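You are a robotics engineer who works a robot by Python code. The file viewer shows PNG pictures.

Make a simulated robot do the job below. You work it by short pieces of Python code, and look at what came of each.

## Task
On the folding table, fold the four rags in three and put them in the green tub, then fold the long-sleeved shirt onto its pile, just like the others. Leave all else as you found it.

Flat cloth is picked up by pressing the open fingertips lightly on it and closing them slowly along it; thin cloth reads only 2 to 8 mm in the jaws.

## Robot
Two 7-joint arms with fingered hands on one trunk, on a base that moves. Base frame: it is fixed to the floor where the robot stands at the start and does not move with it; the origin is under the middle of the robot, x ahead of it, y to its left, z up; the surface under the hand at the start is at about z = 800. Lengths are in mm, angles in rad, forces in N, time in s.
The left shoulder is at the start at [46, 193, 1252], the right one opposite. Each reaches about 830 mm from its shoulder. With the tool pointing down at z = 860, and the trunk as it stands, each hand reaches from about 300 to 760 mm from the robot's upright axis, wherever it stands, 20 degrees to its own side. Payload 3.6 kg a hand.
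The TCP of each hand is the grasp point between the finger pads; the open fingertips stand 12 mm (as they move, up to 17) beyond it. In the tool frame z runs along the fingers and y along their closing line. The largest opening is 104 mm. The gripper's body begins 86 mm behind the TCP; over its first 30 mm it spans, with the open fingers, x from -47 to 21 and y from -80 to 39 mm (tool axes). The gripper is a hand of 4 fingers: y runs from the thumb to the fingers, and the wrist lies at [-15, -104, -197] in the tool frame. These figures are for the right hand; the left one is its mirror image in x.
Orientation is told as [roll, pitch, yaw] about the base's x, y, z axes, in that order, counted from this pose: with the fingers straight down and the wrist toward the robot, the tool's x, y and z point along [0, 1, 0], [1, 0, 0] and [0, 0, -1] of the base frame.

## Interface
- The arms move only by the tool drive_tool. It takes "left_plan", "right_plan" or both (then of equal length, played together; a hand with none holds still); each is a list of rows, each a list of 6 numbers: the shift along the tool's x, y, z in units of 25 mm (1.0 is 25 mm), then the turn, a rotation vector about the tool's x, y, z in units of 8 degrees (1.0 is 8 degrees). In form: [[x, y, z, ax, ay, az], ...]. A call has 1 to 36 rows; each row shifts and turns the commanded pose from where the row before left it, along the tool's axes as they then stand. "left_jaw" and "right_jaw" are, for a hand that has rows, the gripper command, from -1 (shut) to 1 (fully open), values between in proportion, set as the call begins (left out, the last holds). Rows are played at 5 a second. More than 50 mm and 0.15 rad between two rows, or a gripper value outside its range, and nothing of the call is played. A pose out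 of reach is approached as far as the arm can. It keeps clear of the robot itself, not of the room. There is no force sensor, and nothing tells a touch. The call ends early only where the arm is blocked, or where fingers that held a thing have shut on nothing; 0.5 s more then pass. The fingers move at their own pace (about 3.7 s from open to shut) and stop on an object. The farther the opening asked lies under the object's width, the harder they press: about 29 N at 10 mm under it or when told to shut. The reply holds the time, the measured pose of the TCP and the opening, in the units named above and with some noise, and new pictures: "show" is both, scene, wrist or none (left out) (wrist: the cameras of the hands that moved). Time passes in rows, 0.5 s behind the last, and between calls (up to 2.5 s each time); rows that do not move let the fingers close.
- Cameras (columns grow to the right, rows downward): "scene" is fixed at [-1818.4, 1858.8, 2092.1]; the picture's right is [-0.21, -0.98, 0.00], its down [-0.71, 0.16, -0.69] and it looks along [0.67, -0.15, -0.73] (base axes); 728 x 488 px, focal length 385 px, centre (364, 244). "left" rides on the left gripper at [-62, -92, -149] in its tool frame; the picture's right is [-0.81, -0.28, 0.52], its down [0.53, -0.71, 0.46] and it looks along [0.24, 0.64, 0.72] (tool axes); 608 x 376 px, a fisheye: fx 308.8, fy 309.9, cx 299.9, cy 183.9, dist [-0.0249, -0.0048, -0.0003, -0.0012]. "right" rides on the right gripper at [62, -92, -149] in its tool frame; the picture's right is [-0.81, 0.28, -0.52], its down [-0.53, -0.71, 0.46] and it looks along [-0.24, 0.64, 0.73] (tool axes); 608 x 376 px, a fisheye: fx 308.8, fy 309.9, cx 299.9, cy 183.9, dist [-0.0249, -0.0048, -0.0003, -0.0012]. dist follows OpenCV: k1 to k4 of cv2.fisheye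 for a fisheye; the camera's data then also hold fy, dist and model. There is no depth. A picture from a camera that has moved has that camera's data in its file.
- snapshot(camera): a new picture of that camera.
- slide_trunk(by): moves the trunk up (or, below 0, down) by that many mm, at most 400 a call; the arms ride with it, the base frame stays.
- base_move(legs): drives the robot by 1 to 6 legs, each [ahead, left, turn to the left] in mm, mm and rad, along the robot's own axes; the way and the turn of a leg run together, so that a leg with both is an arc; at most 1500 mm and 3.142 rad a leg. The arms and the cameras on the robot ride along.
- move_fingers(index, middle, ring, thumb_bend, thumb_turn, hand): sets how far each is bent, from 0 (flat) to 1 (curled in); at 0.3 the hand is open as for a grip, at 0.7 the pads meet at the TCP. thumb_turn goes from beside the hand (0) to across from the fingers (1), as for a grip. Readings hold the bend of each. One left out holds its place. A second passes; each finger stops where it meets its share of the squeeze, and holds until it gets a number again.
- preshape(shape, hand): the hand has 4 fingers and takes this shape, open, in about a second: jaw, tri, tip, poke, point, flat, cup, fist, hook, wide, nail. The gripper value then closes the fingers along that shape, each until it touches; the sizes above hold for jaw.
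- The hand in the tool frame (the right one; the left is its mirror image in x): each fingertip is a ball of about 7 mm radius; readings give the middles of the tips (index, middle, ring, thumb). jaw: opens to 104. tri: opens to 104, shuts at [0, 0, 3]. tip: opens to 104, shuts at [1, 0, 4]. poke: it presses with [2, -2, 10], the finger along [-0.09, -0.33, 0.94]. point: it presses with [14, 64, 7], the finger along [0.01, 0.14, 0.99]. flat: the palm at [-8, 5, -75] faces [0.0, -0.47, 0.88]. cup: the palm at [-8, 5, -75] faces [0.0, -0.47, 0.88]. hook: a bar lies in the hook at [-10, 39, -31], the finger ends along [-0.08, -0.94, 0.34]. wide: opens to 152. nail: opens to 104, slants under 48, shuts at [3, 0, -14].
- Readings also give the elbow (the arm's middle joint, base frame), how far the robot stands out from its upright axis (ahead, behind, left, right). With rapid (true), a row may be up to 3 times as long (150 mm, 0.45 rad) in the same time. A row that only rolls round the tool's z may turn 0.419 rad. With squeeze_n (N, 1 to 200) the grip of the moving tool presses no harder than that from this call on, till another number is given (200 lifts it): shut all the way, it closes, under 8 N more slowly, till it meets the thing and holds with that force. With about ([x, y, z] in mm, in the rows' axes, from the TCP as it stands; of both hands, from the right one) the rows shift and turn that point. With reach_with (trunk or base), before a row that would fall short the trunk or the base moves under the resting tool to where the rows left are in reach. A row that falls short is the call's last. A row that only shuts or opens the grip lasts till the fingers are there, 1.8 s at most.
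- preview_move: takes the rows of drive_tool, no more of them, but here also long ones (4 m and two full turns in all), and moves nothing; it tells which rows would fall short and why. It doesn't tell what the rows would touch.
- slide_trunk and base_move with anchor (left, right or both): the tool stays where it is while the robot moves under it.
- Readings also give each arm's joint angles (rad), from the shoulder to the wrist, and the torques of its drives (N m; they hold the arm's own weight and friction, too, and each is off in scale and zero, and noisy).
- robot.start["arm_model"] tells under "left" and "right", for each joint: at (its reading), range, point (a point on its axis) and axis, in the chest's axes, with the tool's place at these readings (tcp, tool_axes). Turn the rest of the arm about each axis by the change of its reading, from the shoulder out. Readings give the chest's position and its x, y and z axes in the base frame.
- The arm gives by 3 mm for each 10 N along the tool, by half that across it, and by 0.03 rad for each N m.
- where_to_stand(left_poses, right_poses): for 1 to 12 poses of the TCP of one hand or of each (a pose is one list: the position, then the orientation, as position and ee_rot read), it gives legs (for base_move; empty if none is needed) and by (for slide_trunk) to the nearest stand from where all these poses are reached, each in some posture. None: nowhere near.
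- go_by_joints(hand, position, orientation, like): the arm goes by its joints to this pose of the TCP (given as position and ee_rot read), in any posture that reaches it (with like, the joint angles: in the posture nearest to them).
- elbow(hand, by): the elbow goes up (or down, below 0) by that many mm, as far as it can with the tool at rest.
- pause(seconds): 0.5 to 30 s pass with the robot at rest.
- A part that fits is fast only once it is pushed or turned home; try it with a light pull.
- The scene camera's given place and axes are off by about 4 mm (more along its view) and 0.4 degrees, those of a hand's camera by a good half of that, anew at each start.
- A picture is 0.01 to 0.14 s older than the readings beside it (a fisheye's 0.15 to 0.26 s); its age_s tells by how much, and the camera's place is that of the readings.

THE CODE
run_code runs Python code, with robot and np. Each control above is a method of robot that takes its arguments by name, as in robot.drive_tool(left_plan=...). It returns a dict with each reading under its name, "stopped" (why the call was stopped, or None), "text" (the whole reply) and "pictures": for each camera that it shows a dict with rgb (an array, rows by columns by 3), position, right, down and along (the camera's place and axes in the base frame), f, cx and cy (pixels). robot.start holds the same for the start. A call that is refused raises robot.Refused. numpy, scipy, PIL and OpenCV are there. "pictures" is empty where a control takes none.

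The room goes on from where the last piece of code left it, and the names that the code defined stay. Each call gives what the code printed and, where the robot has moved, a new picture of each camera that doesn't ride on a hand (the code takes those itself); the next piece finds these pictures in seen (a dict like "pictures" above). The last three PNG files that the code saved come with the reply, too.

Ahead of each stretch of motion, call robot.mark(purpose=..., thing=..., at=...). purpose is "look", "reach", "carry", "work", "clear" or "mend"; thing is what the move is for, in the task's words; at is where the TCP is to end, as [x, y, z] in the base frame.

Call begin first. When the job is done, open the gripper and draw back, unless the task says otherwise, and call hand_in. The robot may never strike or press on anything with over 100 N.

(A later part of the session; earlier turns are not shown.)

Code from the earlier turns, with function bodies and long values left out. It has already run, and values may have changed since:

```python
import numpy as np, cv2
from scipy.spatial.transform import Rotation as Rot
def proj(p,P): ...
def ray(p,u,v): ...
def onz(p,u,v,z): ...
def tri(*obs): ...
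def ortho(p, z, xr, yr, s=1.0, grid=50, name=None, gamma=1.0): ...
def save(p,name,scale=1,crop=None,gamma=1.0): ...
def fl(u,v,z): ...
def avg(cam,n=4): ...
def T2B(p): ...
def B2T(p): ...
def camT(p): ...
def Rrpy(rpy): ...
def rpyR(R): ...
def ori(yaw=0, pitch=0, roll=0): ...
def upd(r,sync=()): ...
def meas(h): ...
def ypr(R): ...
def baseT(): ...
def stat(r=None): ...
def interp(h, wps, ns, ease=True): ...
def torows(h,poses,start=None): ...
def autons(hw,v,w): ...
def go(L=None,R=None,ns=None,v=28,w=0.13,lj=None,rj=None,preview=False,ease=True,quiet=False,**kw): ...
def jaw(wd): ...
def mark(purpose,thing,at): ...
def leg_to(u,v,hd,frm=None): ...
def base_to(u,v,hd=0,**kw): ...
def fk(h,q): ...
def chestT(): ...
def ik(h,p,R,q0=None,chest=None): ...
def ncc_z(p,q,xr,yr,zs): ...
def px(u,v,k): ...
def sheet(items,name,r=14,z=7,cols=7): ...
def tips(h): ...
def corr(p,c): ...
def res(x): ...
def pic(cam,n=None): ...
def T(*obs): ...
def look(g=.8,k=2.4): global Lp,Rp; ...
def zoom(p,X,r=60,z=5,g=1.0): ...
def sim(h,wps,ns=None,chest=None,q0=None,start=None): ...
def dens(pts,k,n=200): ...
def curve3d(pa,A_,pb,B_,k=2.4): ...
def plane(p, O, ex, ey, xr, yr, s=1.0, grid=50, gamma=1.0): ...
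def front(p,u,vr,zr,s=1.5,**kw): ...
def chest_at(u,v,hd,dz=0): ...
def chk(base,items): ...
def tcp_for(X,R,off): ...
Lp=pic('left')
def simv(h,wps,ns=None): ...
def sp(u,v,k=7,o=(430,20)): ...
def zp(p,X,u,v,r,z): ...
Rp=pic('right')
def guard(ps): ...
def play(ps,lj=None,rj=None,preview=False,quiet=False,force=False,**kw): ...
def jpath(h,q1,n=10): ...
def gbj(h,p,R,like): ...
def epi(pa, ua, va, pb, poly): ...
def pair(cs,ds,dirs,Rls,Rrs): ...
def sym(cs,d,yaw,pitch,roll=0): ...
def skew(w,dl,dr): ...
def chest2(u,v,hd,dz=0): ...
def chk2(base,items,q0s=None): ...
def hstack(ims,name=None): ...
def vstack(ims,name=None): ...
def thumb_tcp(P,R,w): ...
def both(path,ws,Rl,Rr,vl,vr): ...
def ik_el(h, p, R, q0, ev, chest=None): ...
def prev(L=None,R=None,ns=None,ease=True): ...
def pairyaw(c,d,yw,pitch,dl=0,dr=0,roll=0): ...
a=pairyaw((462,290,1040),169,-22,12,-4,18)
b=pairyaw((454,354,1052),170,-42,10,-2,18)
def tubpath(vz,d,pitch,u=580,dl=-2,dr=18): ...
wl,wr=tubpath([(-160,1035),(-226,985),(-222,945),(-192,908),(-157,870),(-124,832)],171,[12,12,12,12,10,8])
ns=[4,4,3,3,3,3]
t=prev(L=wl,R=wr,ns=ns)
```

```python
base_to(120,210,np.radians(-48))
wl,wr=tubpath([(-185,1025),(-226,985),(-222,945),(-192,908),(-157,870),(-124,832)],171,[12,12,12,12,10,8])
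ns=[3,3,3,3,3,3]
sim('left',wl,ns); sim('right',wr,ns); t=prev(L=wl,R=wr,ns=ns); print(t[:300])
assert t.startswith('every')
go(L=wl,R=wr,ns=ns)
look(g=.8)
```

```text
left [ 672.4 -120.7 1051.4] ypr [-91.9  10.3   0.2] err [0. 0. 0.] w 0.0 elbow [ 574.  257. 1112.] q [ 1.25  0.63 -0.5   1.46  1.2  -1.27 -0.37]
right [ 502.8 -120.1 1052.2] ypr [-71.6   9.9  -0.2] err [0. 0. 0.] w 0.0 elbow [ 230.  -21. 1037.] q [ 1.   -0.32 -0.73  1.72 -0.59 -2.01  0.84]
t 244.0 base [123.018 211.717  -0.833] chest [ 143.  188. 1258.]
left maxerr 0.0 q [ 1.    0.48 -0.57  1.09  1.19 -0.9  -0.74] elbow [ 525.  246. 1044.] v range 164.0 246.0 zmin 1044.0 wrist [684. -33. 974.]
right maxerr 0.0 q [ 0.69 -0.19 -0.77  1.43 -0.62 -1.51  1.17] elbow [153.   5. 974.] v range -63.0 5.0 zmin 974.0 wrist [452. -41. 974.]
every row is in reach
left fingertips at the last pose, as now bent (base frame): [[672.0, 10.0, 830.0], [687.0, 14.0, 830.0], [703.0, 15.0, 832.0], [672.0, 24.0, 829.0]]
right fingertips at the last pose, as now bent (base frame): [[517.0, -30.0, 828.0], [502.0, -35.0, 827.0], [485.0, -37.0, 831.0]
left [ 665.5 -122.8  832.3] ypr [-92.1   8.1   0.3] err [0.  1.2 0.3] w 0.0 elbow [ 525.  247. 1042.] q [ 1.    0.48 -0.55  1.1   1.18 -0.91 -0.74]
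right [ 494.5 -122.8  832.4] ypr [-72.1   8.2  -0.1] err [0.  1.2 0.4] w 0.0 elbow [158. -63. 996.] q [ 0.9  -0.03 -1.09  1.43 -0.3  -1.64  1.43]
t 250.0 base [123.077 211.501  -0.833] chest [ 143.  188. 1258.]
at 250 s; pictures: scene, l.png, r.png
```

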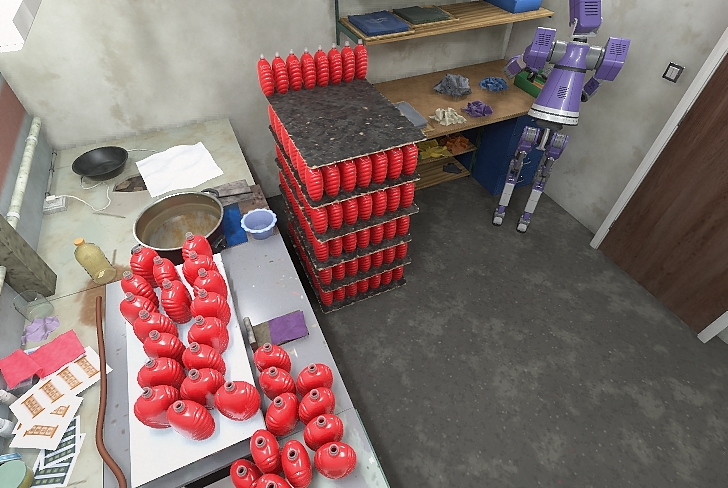

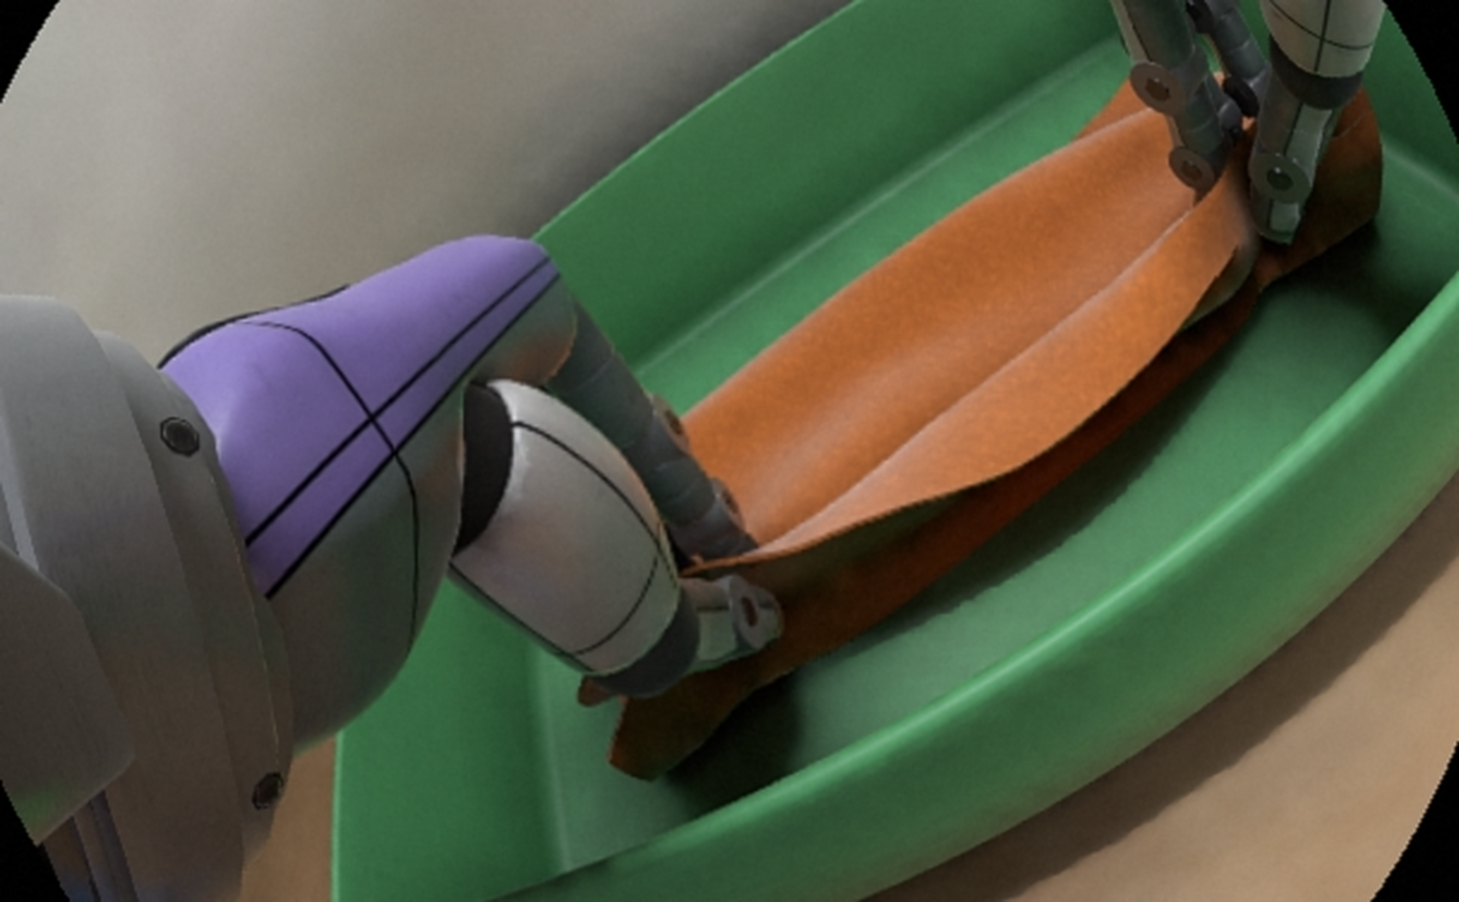

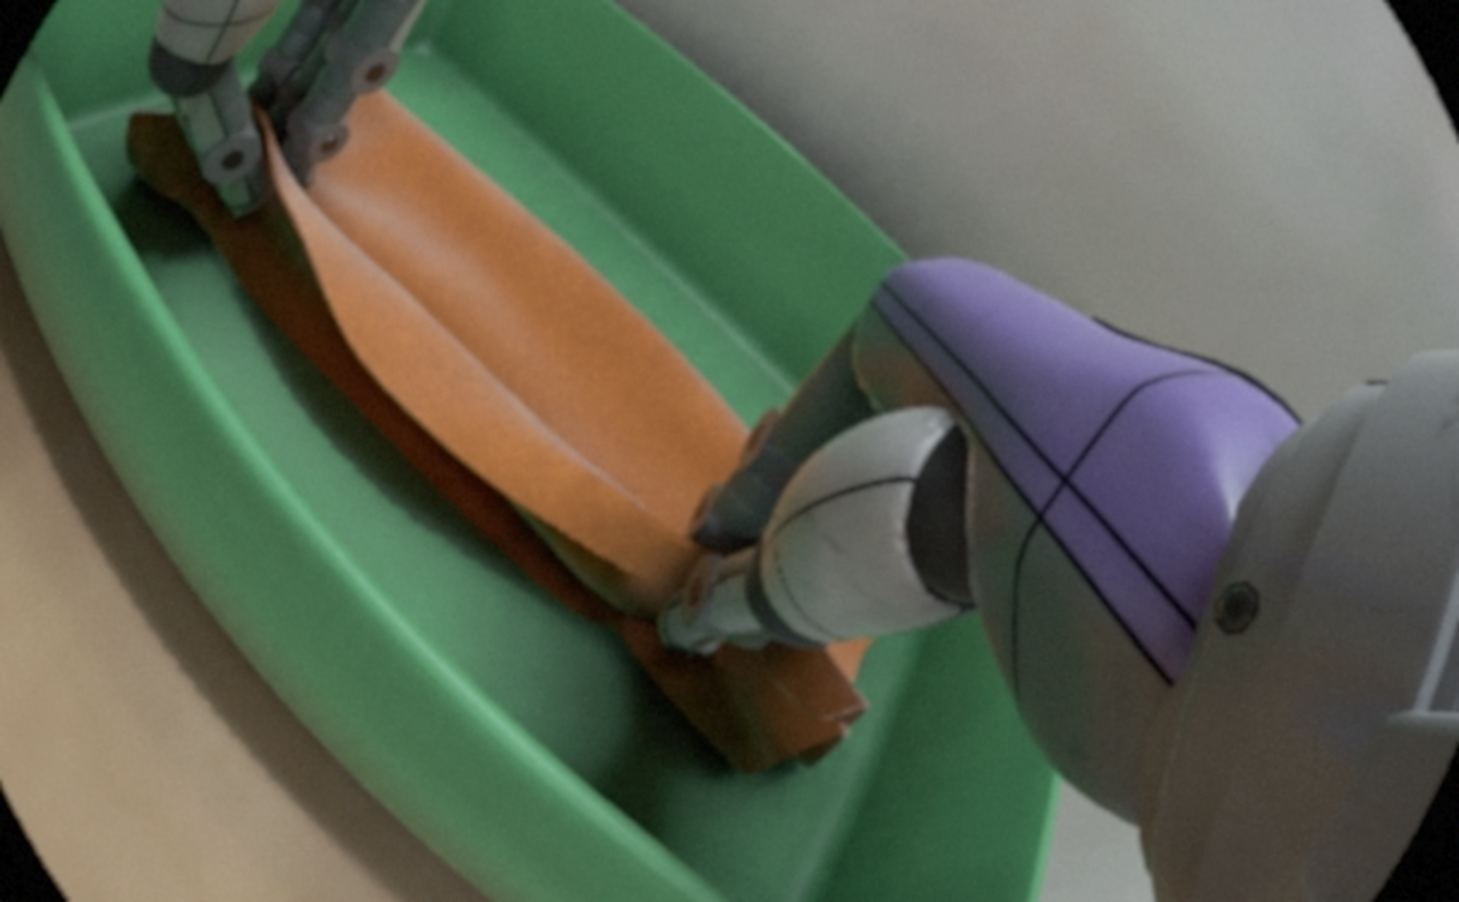

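```python
mark('clear','orange rag',(580,-110,930))
wl,wr=tubpath([(-113,830)],171,[2])
go(L=wl,R=wr,ns=[2],quiet=True)
wl,wr=tubpath([(-108,832),(-100,846),(-100,900),(-110,960)],171,[-2,-4,0,8])
go(L=wl,R=wr,ns=[4,3,3,3],lj=jaw(22),rj=jaw(22))
look(g=.8)
hstack([ortho(Lp,810,(380,790),(-300,0),2),ortho(Rp,810,(380,790),(-300,0),2)],'z.png')
```

```text
left [ 666.  -108.9  961.3] ypr [-91.9   7.8   0. ] err [0.5 1.1 1.3] w 20.8 elbow [ 557.  272. 1078.] q [ 1.09  0.62 -0.53  1.43  1.16 -1.15 -0.45]
right [ 494.3 -108.8  960.3] ypr [-72.1   8.1   0. ] err [-0.2  1.2  0.3] w 24.3 elbow [ 193. -103. 1041.] q [ 1.13 -0.03 -1.11  1.69 -0.11 -2.    1.38]
t 254.1 base [123.077 211.501  -0.833] chest [ 143.  189. 1258.]
at 254 s; pictures: scene, l.png, r.png, z.png
```

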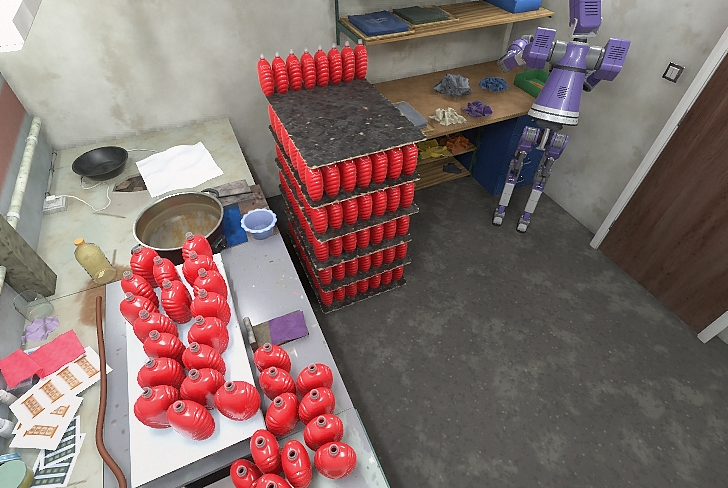

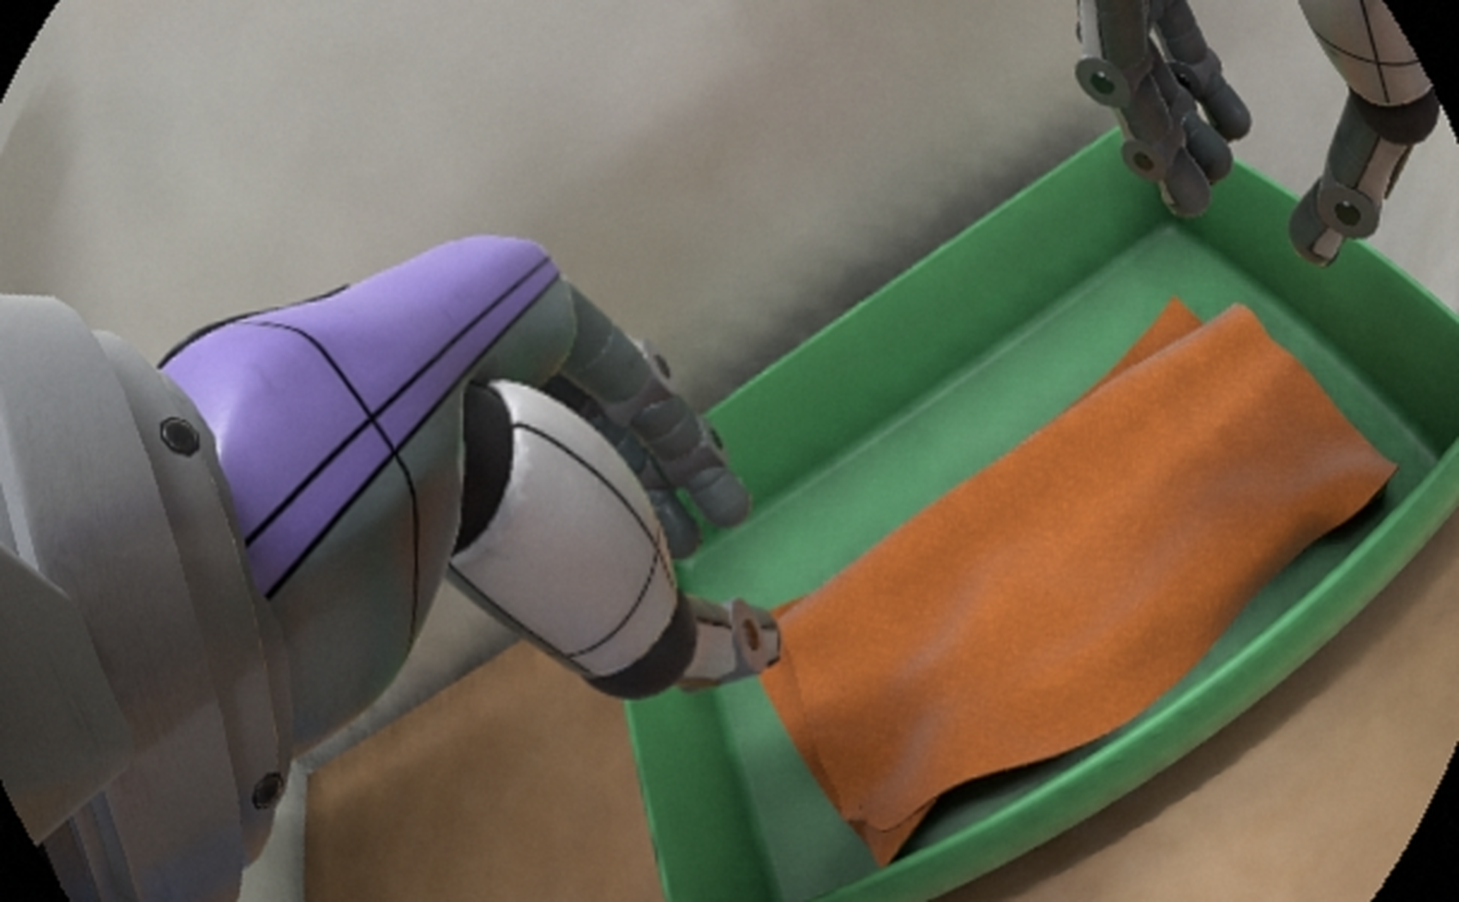

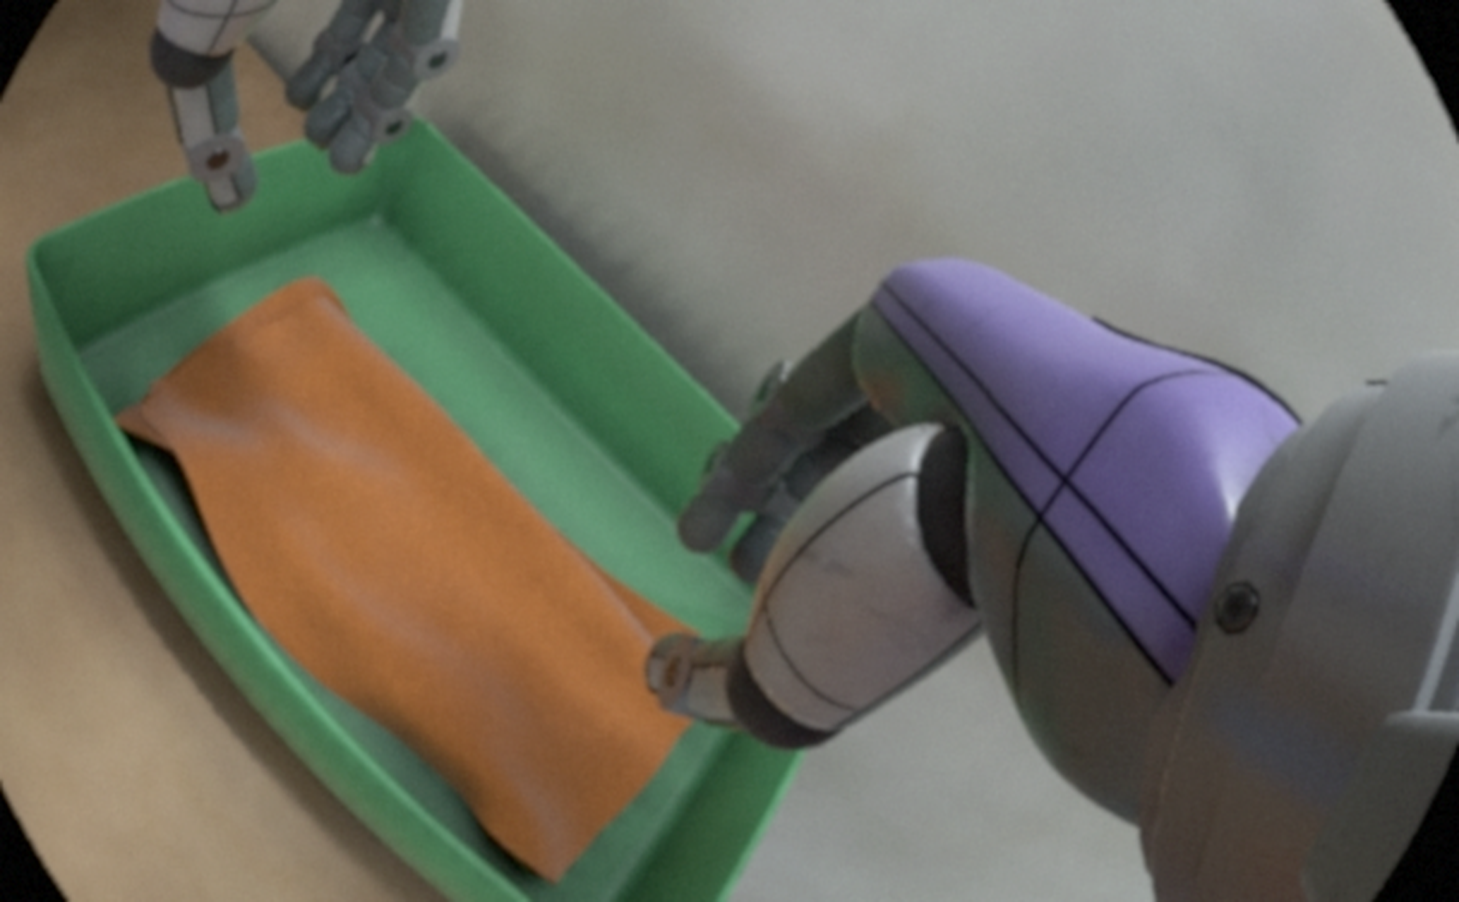

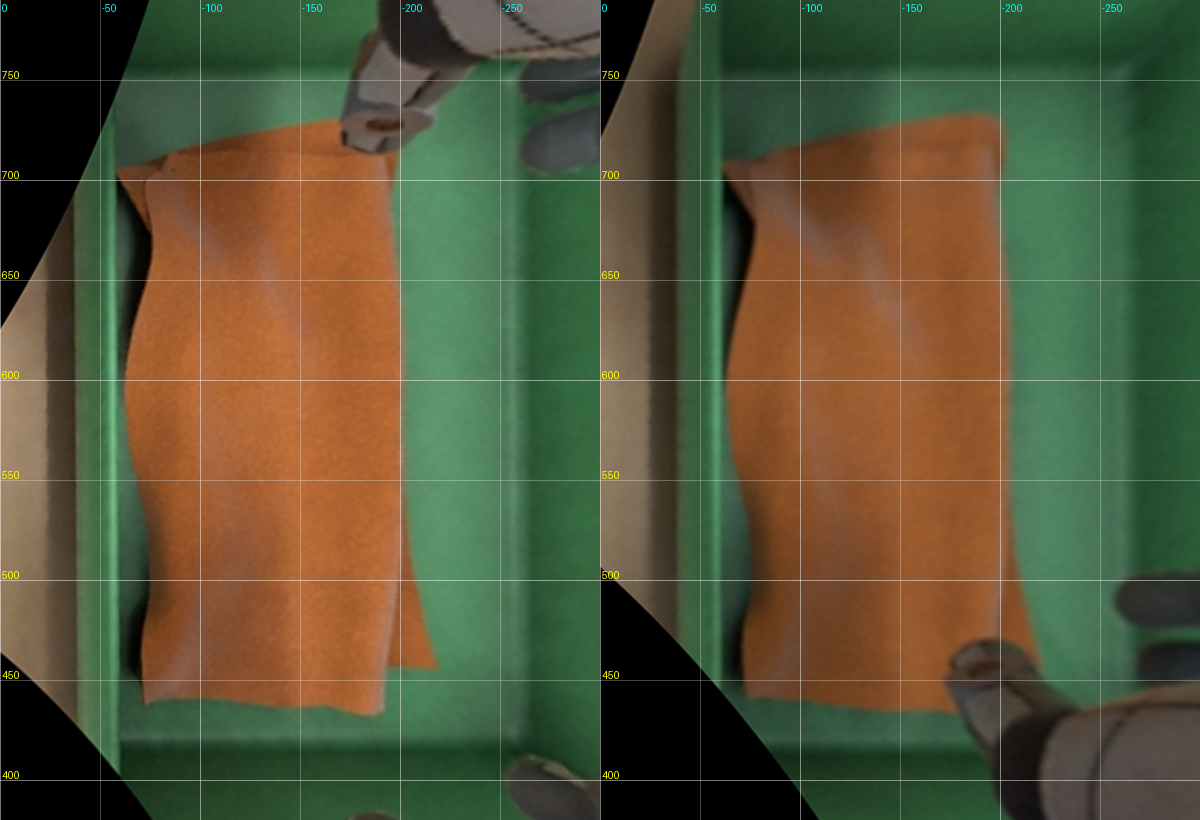

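```python
def rel(p,R,frm,to):
    # pose that, riding with the base from frm to to, ends at (p,R)
    Rz=Rot.from_euler('z',frm[2]-to[2]).as_matrix(); p=np.array(p,float)
    return Rz@(p-[to[0],to[1],0])+[frm[0],frm[1],0], Rz@R
to=np.array([-99,450,0.]); b=baseT()
pl=rel((440,600,1010),ori(-10,0,0),b,to); pr=rel((440,300,1010),ori(10,0,0),b,to); print(pl[0],pr[0])
to2=np.array([-20,380,np.radians(-24)])
mark('reach','purple rag',(440,450,1010))
r=base_to(-99,450,0)
wl=[((440,600,1010),ori(-10,0,0))]; wr=[((440,300,1010),ori(10,0,0))]
sim('left',wl); sim('right',wr)
go(L=wl,R=wr,lj=jaw(44),rj=jaw(44))
look(g=.7)
```

```text
[ 596.63334688  -86.43453391 1010.        ] [ 374.64754448 -288.23221361 1010.        ]
left [488.2 647.6 961. ] ypr [-42.    8.   -0.1] err [0. 0. 0.] w 20.8 elbow [ 127.  811. 1077.] q [ 1.09  0.62 -0.53  1.43  1.17 -1.15 -0.45]
right [378.  517.1 960.7] ypr [-22.3   8.   -0. ] err [0. 0. 0.] w 24.3 elbow [ 178.  291. 1042.] q [ 1.13 -0.03 -1.11  1.69 -0.11 -2.    1.38]
t 257.1 base [-1.01016e+02  4.38554e+02  3.20000e-02] chest [ -76.  441. 1258.]
left maxerr 0.0 q [ 1.1   0.54 -0.59  1.86  0.62 -1.56  0.48] elbow [ 138.  788. 1069.] v range 788.0 812.0 zmin 1069.0 wrist [ 372.  627. 1163.]
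right maxerr 0.0 q [ 1.13  0.66 -0.67  1.92  0.67 -1.53  0.62] elbow [ 155.   79. 1087.] v range 79.0 277.0 zmin 1041.0 wrist [ 372.  273. 1163.]
left [ 440.2  600.1 1010.2] ypr [-10.    0.1  -0.1] err [0.2 0.1 0.2] w 40.5 elbow [ 138.  792. 1073.] q [ 1.11  0.56 -0.61  1.86  0.64 -1.55  0.49]
right [ 440.7  299.6 1010.2] ypr [9.9 0.1 0.1] err [ 0.7 -0.4  0.2] w 44.3 elbow [ 155.   79. 1088.] q [ 1.13  0.66 -0.68  1.91  0.67 -1.53  0.63]
t 259.3 base [-1.01213e+02  4.38593e+02  3.20000e-02] chest [ -76.  440. 1259.]
at 259 s; pictures: scene, l.png, r.png
```

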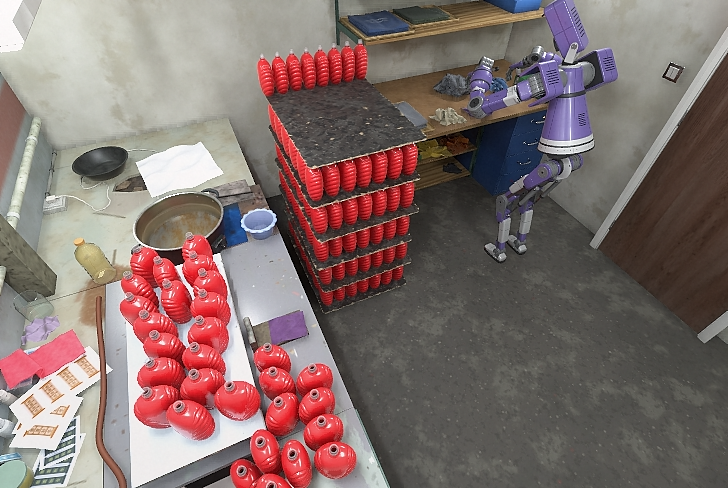

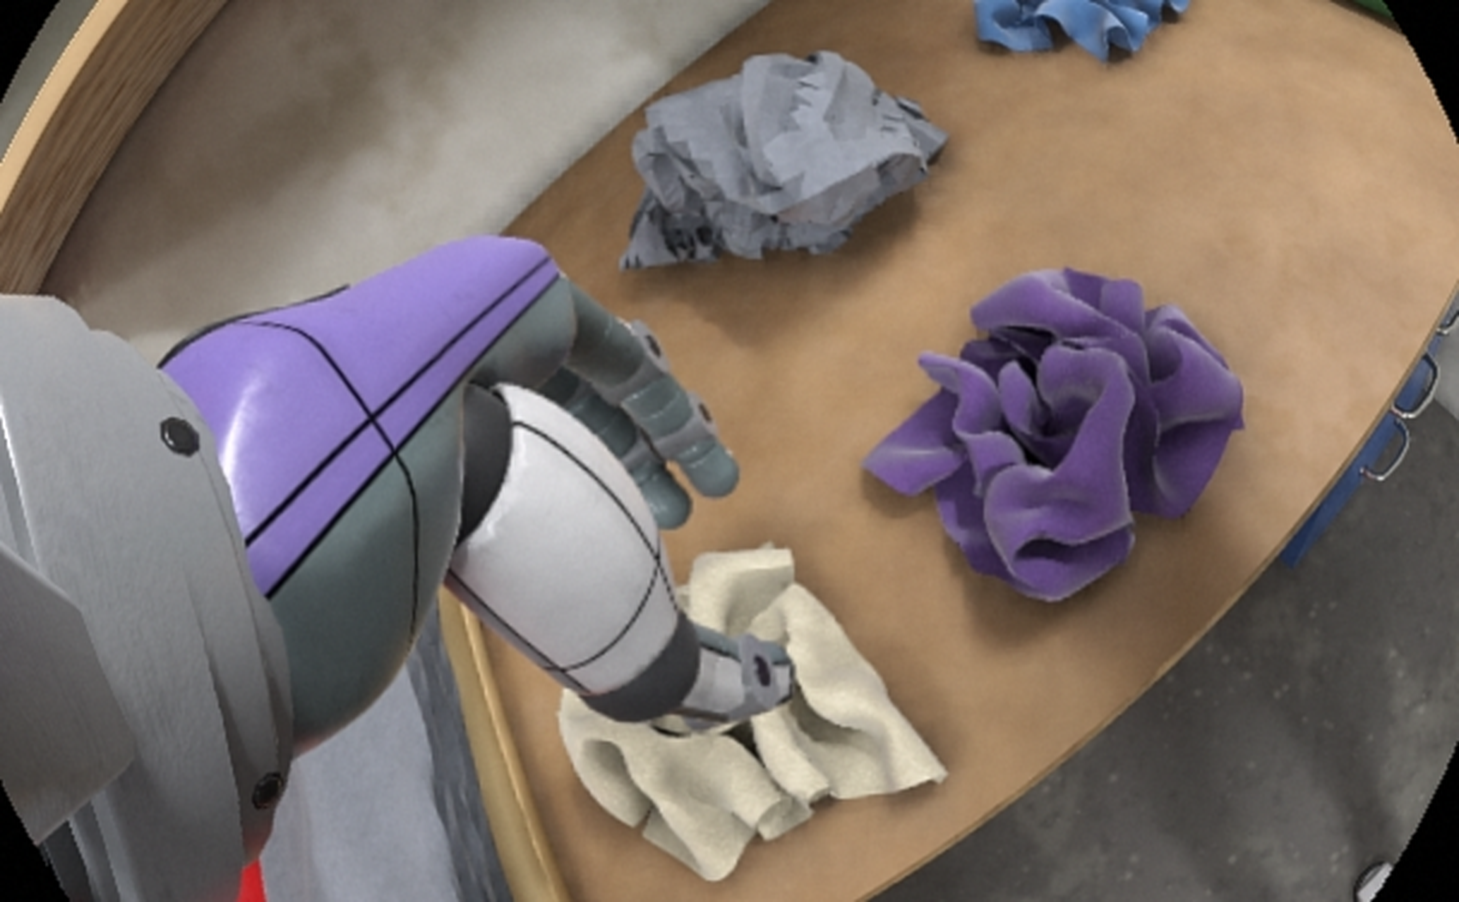

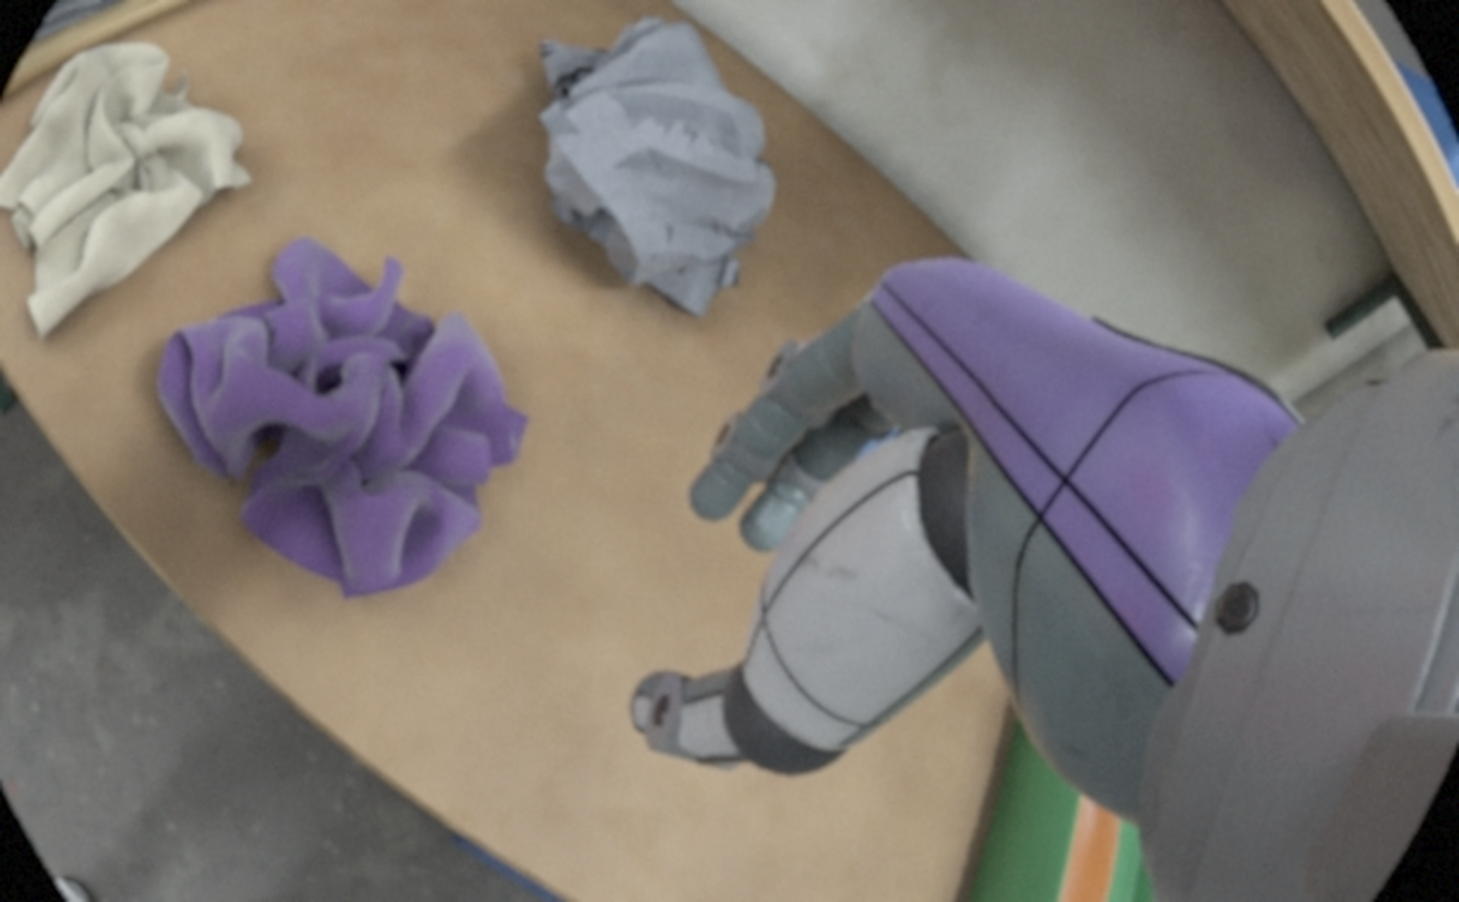

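```python
Lp=pic('left',8); Rp=pic('right',12)
def sharp(p,s=1.2,a=1.2):
    q=dict(p); f=p['rgb'].astype(np.float32); q['rgb']=np.clip(f+a*(f-cv2.GaussianBlur(f,(0,0),s)),0,255).astype(np.uint8); return q
Ls,Rs=sharp(Lp,.8,.6),sharp(Rp,1.3,1.6)
hstack([ortho(Ls,815,(410,650),(340,590),3.6,gamma=.65),ortho(Rs,815,(410,650),(340,590),3.6,gamma=.75)],'z.png')
PUR=[(Lp,Rp)]
```

```text
at 259 s; pictures: z.png
```

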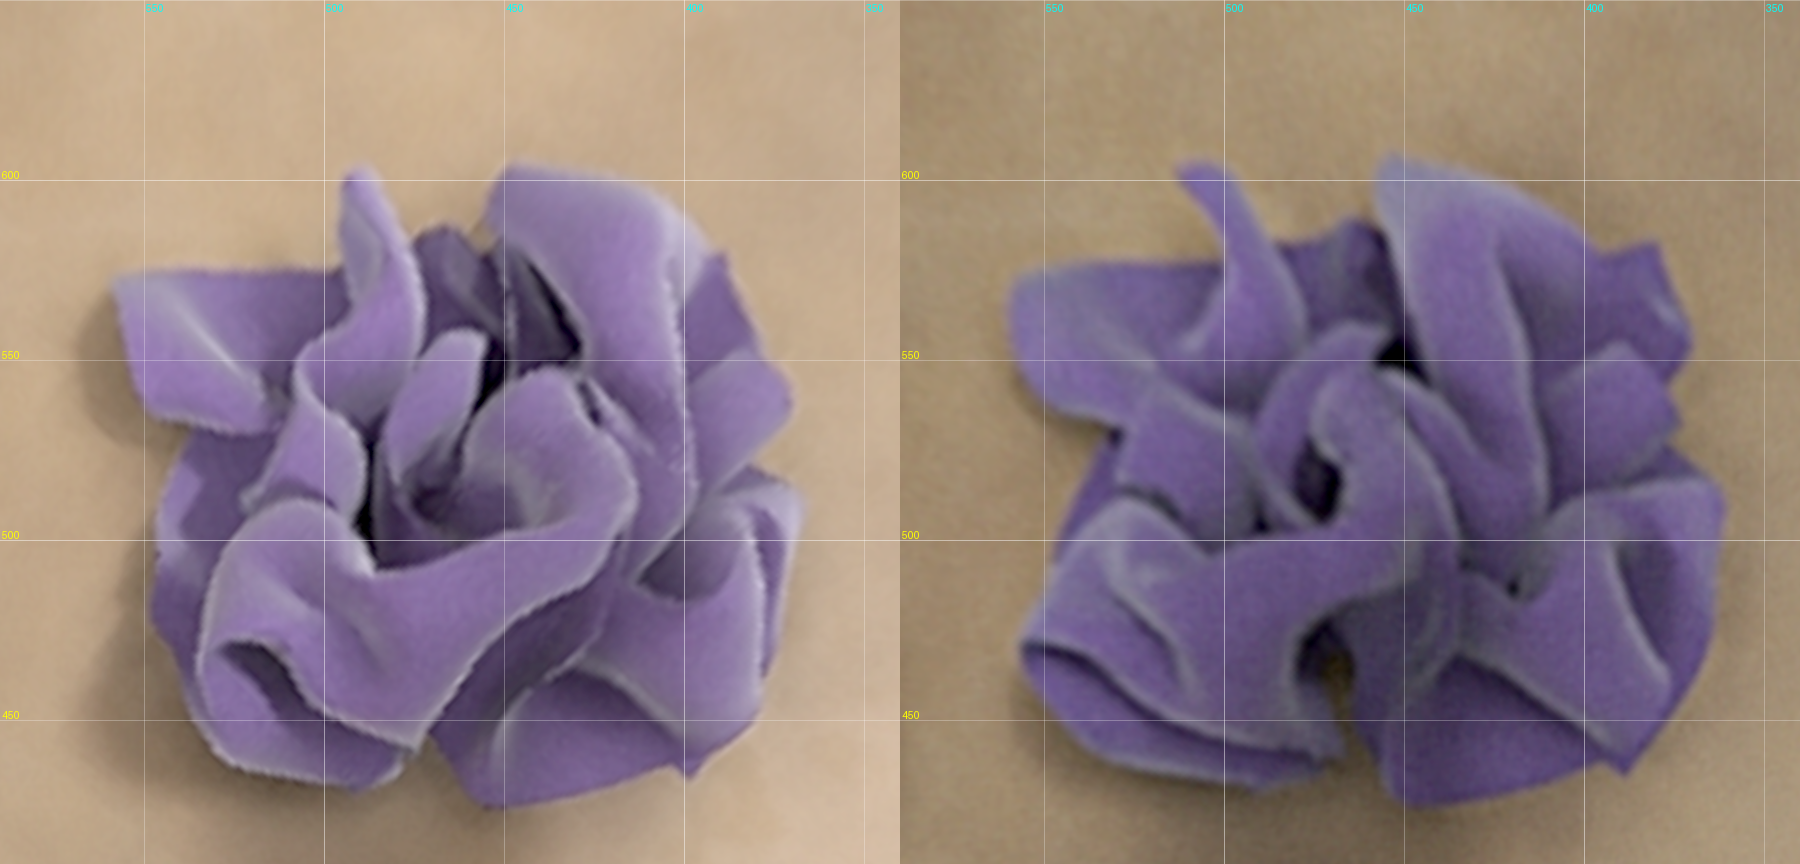

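```python
def idx(h,P,R,w=44): return tcp_for(P,R,(6 if h=='right' else -6,7+w/2,3.5))
Rr=ori(50,-10,-10)
wr=[(idx('right',(566,380,900),Rr),Rr)]
wl=[((425,545,935),ori(-35,5,0))]
sim('left',wl); sim('right',wr)
mark('reach','purple rag',idx('right',(569,384,807),Rr))
go(L=wl,R=wr)
Lp=pic('left',8); Rp=pic('right',12); PUR.append((Lp,Rp))
Ls,Rs=sharp(Lp,.8,.6),sharp(Rp,1.3,1.6)
hstack([ortho(Ls,805,(410,650),(340,590),3.6,gamma=.65),ortho(Rs,805,(410,650),(340,590),3.6,gamma=.75)],'z.png')
save(Ls,'l.png',2.4,gamma=.7); save(Rs,'r.png',2.4,gamma=.75)
```

```text
left maxerr 0.0 q [ 0.96  0.57 -0.68  1.8   0.78 -1.18  0.1 ] elbow [ 109.  791. 1045.] v range 790.0 795.0 zmin 1045.0 wrist [ 364.  606. 1081.]
right maxerr 0.0 q [ 1.4   0.26 -0.88  0.92  0.9  -1.15 -0.46] elbow [ 228.  199. 1118.] v range 83.0 199.0 zmin 1092.0 wrist [ 515.  330. 1073.]
left [424.7 545.5 934.9] ypr [-35.2   4.8   0.2] err [-0.3  0.5 -0.1] w 40.5 elbow [ 109.  791. 1045.] q [ 0.96  0.56 -0.68  1.8   0.78 -1.18  0.09]
right [551.8 355.5 909.4] ypr [ 50.  -10.1 -10.1] err [-0.4  0.2 -0.1] w 44.3 elbow [ 228.  198. 1119.] q [ 1.4   0.26 -0.9   0.92  0.91 -1.15 -0.46]
t 261.0 base [-1.01213e+02  4.38593e+02  3.20000e-02] chest [ -77.  440. 1259.]
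at 261 s; pictures: scene, z.png, l.png, r.png
```

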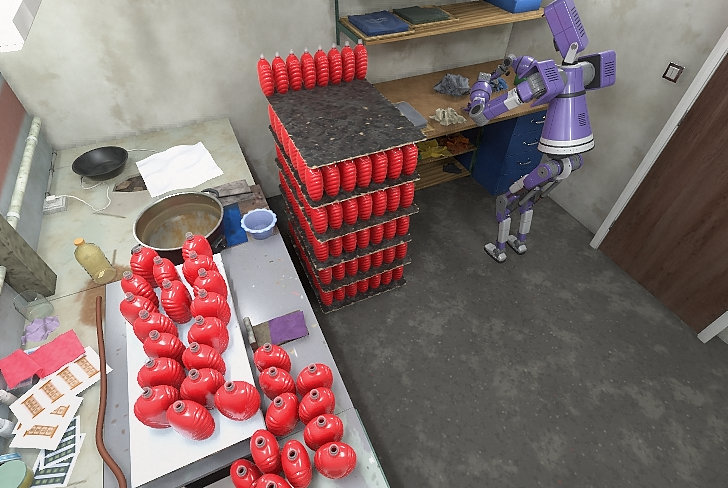

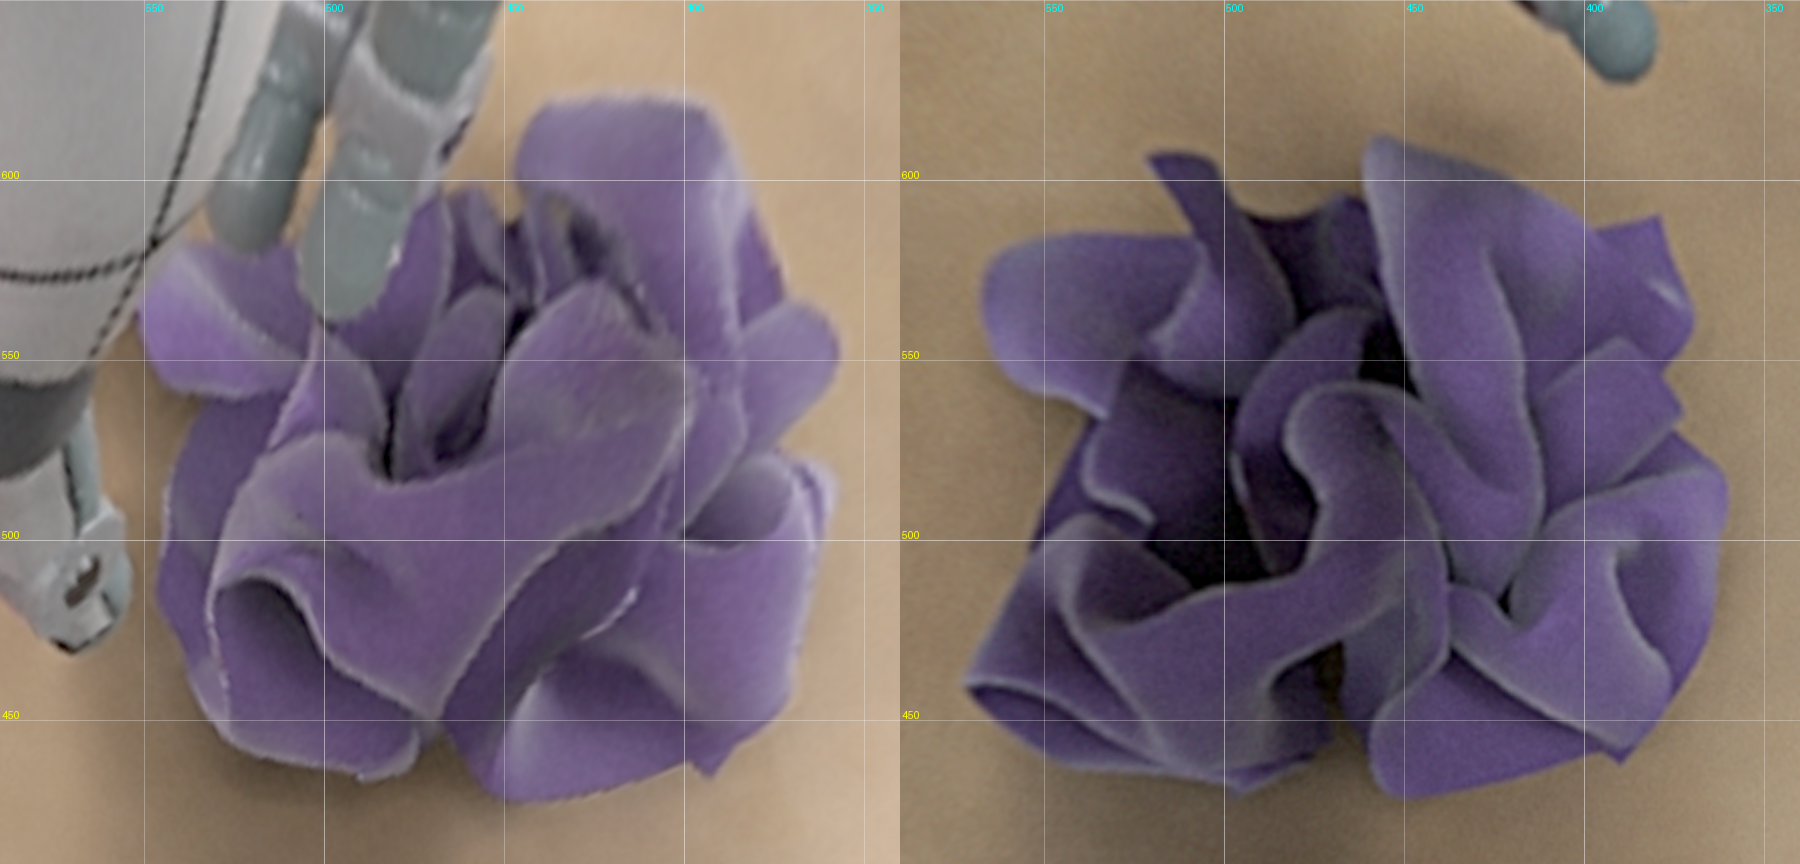

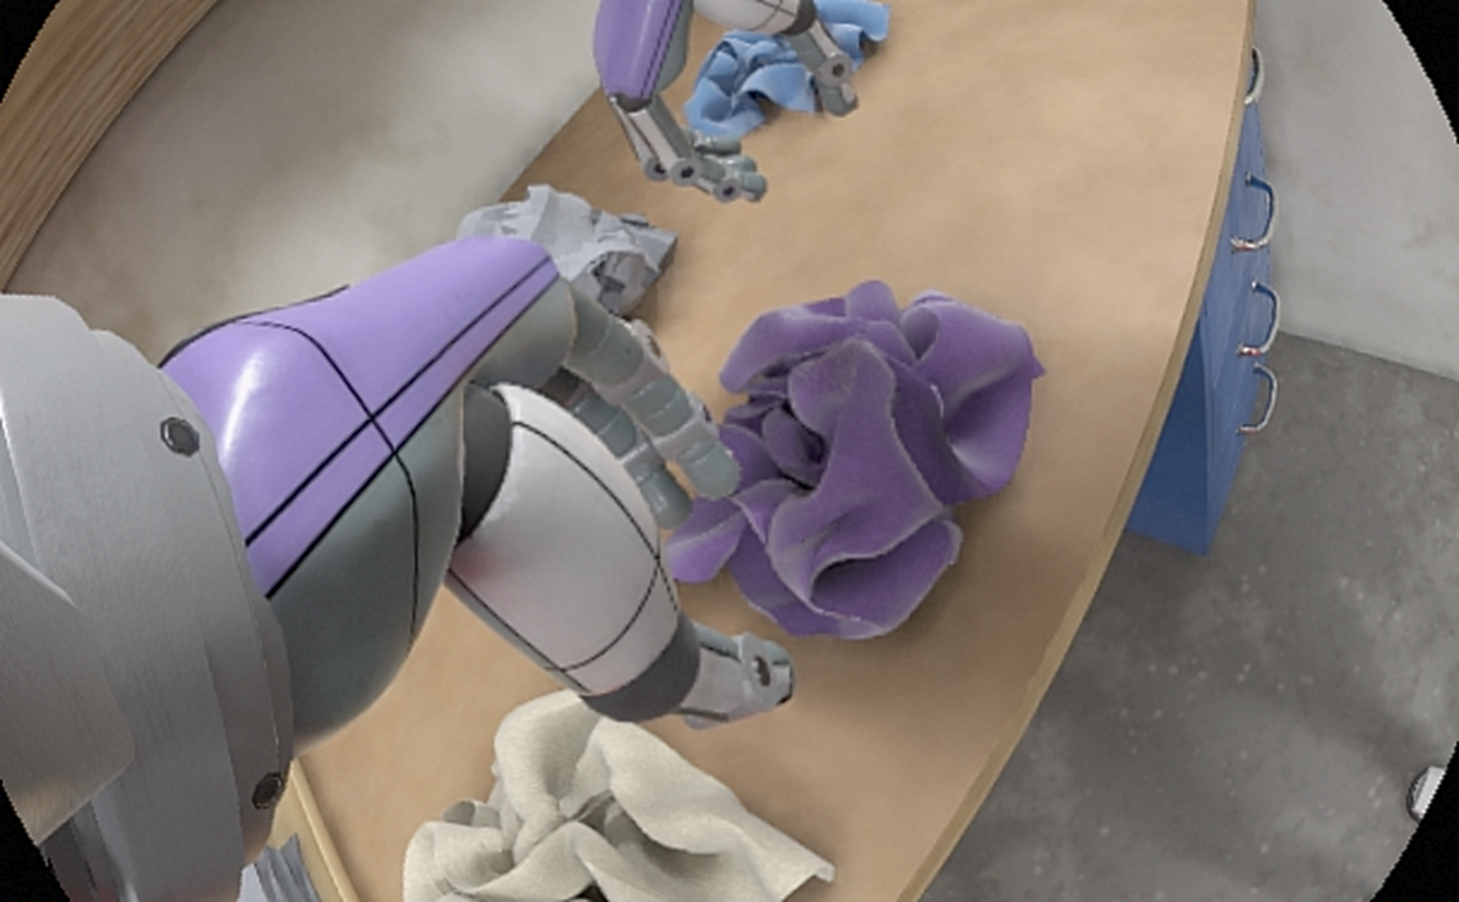

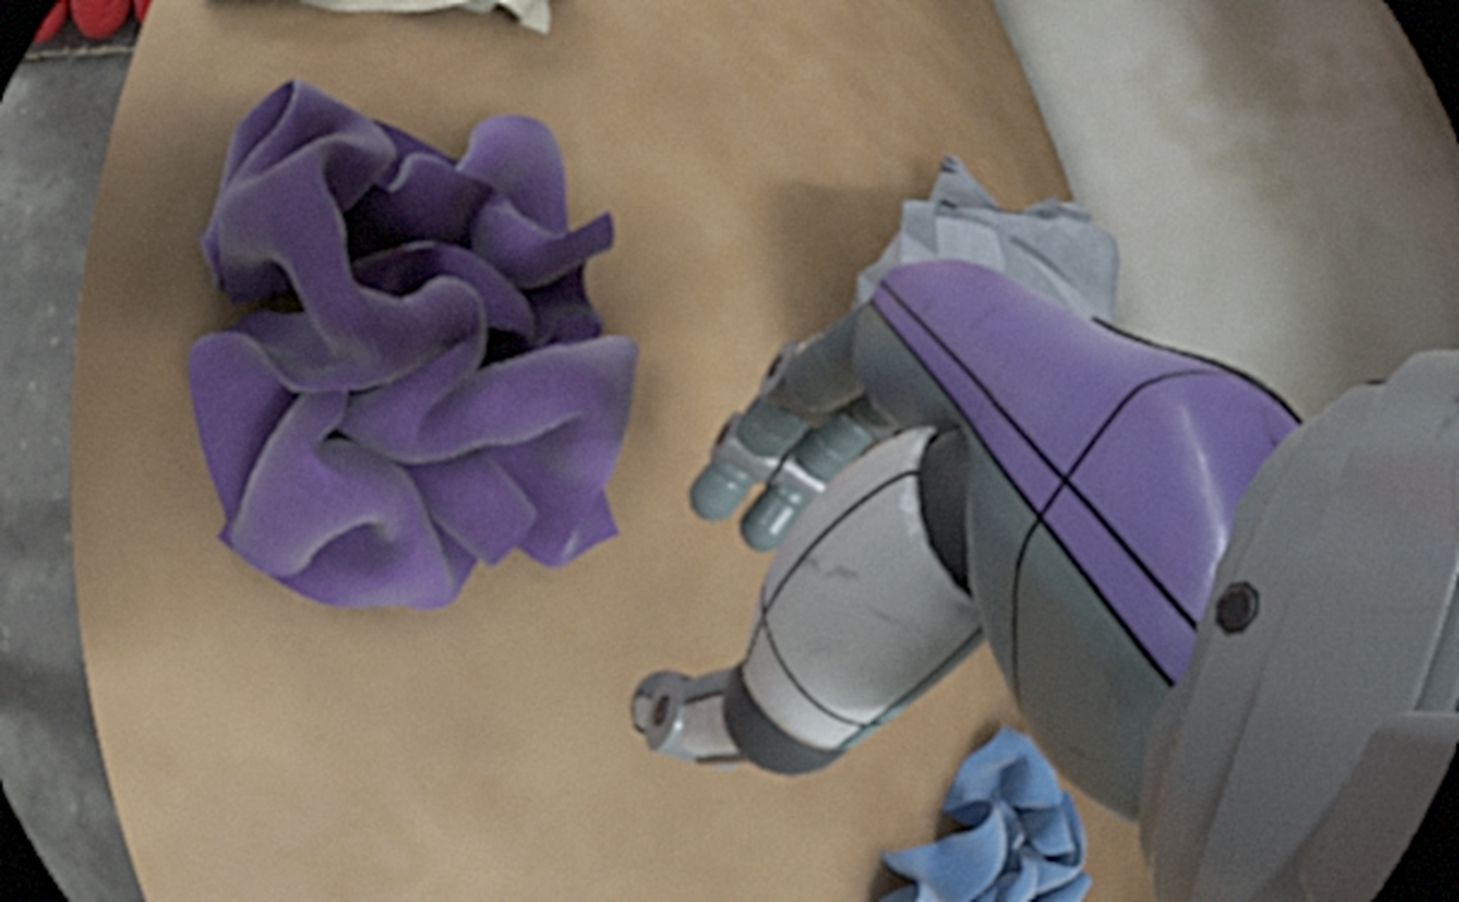

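```python
R0,R1,R2,R3=ori(50,-10,-10),ori(42,-11,-10),ori(25,-12,-10),ori(15,-12,-10)
mark('work','purple rag',idx('right',(440,195,807),R3))
wr=[(idx('right',(574,386,825),R0),R0),(idx('right',(574,387,807),R0),R0)]
go(R=wr,ns=[4,3],quiet=True)
print(tips('right').round(1))
wr=[(idx('right',(566,325,807),R1),R1),(idx('right',(510,245,807),R2),R2),(idx('right',(440,195,807),R3),R3)]
sim('right',wr,[4,5,5])
wl=[((430,520,935),ori(-35,5,0)),((420,490,940),ori(-35,5,0)),((410,470,945),ori(-35,3,0))]
go(L=wl,R=wr,ns=[4,5,5])
print(tips('right').round(1))
look(g=.75)
hstack([ortho(Lp,805,(360,660),(150,590),2,gamma=.65),ortho(Rp,805,(360,660),(150,590),2,gamma=.75)],'z.png')
```

```text
[[574.7 387.  808.5]
 [587.  378.1 810.6]
 [601.  368.1 816.4]
 [541.3 339.3 819.3]]
right maxerr 0.0 q [ 0.87  0.77 -0.76  1.59  0.62 -1.17  0.29] elbow [  96.   51. 1059.] v range 51.0 257.0 zmin 1059.0 wrist [375. 184. 982.]
left [409.4 469.8 944.8] ypr [-35.2   3.   -0.1] err [-0.6 -0.2 -0.2] w 40.5 elbow [ 135.  742. 1035.] q [ 1.02  0.39 -0.77  1.82  0.63 -1.32  0.24]
right [416.1 183.3 818.6] ypr [ 15.1 -11.8  -9.9] err [1.3 0.5 1.2] w 45.1 elbow [  98.   48. 1063.] q [ 0.89  0.78 -0.79  1.59  0.63 -1.16  0.31]
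t 266.0 base [-1.01193e+02  4.38691e+02  3.20000e-02] chest [ -76.  440. 1259.]
[[442.  195.2 808.8]
 [446.  180.3 810.7]
 [452.  164.2 816.4]
 [386.7 174.6 821.5]]
at 266 s; pictures: scene, l.png, r.png, z.png
```

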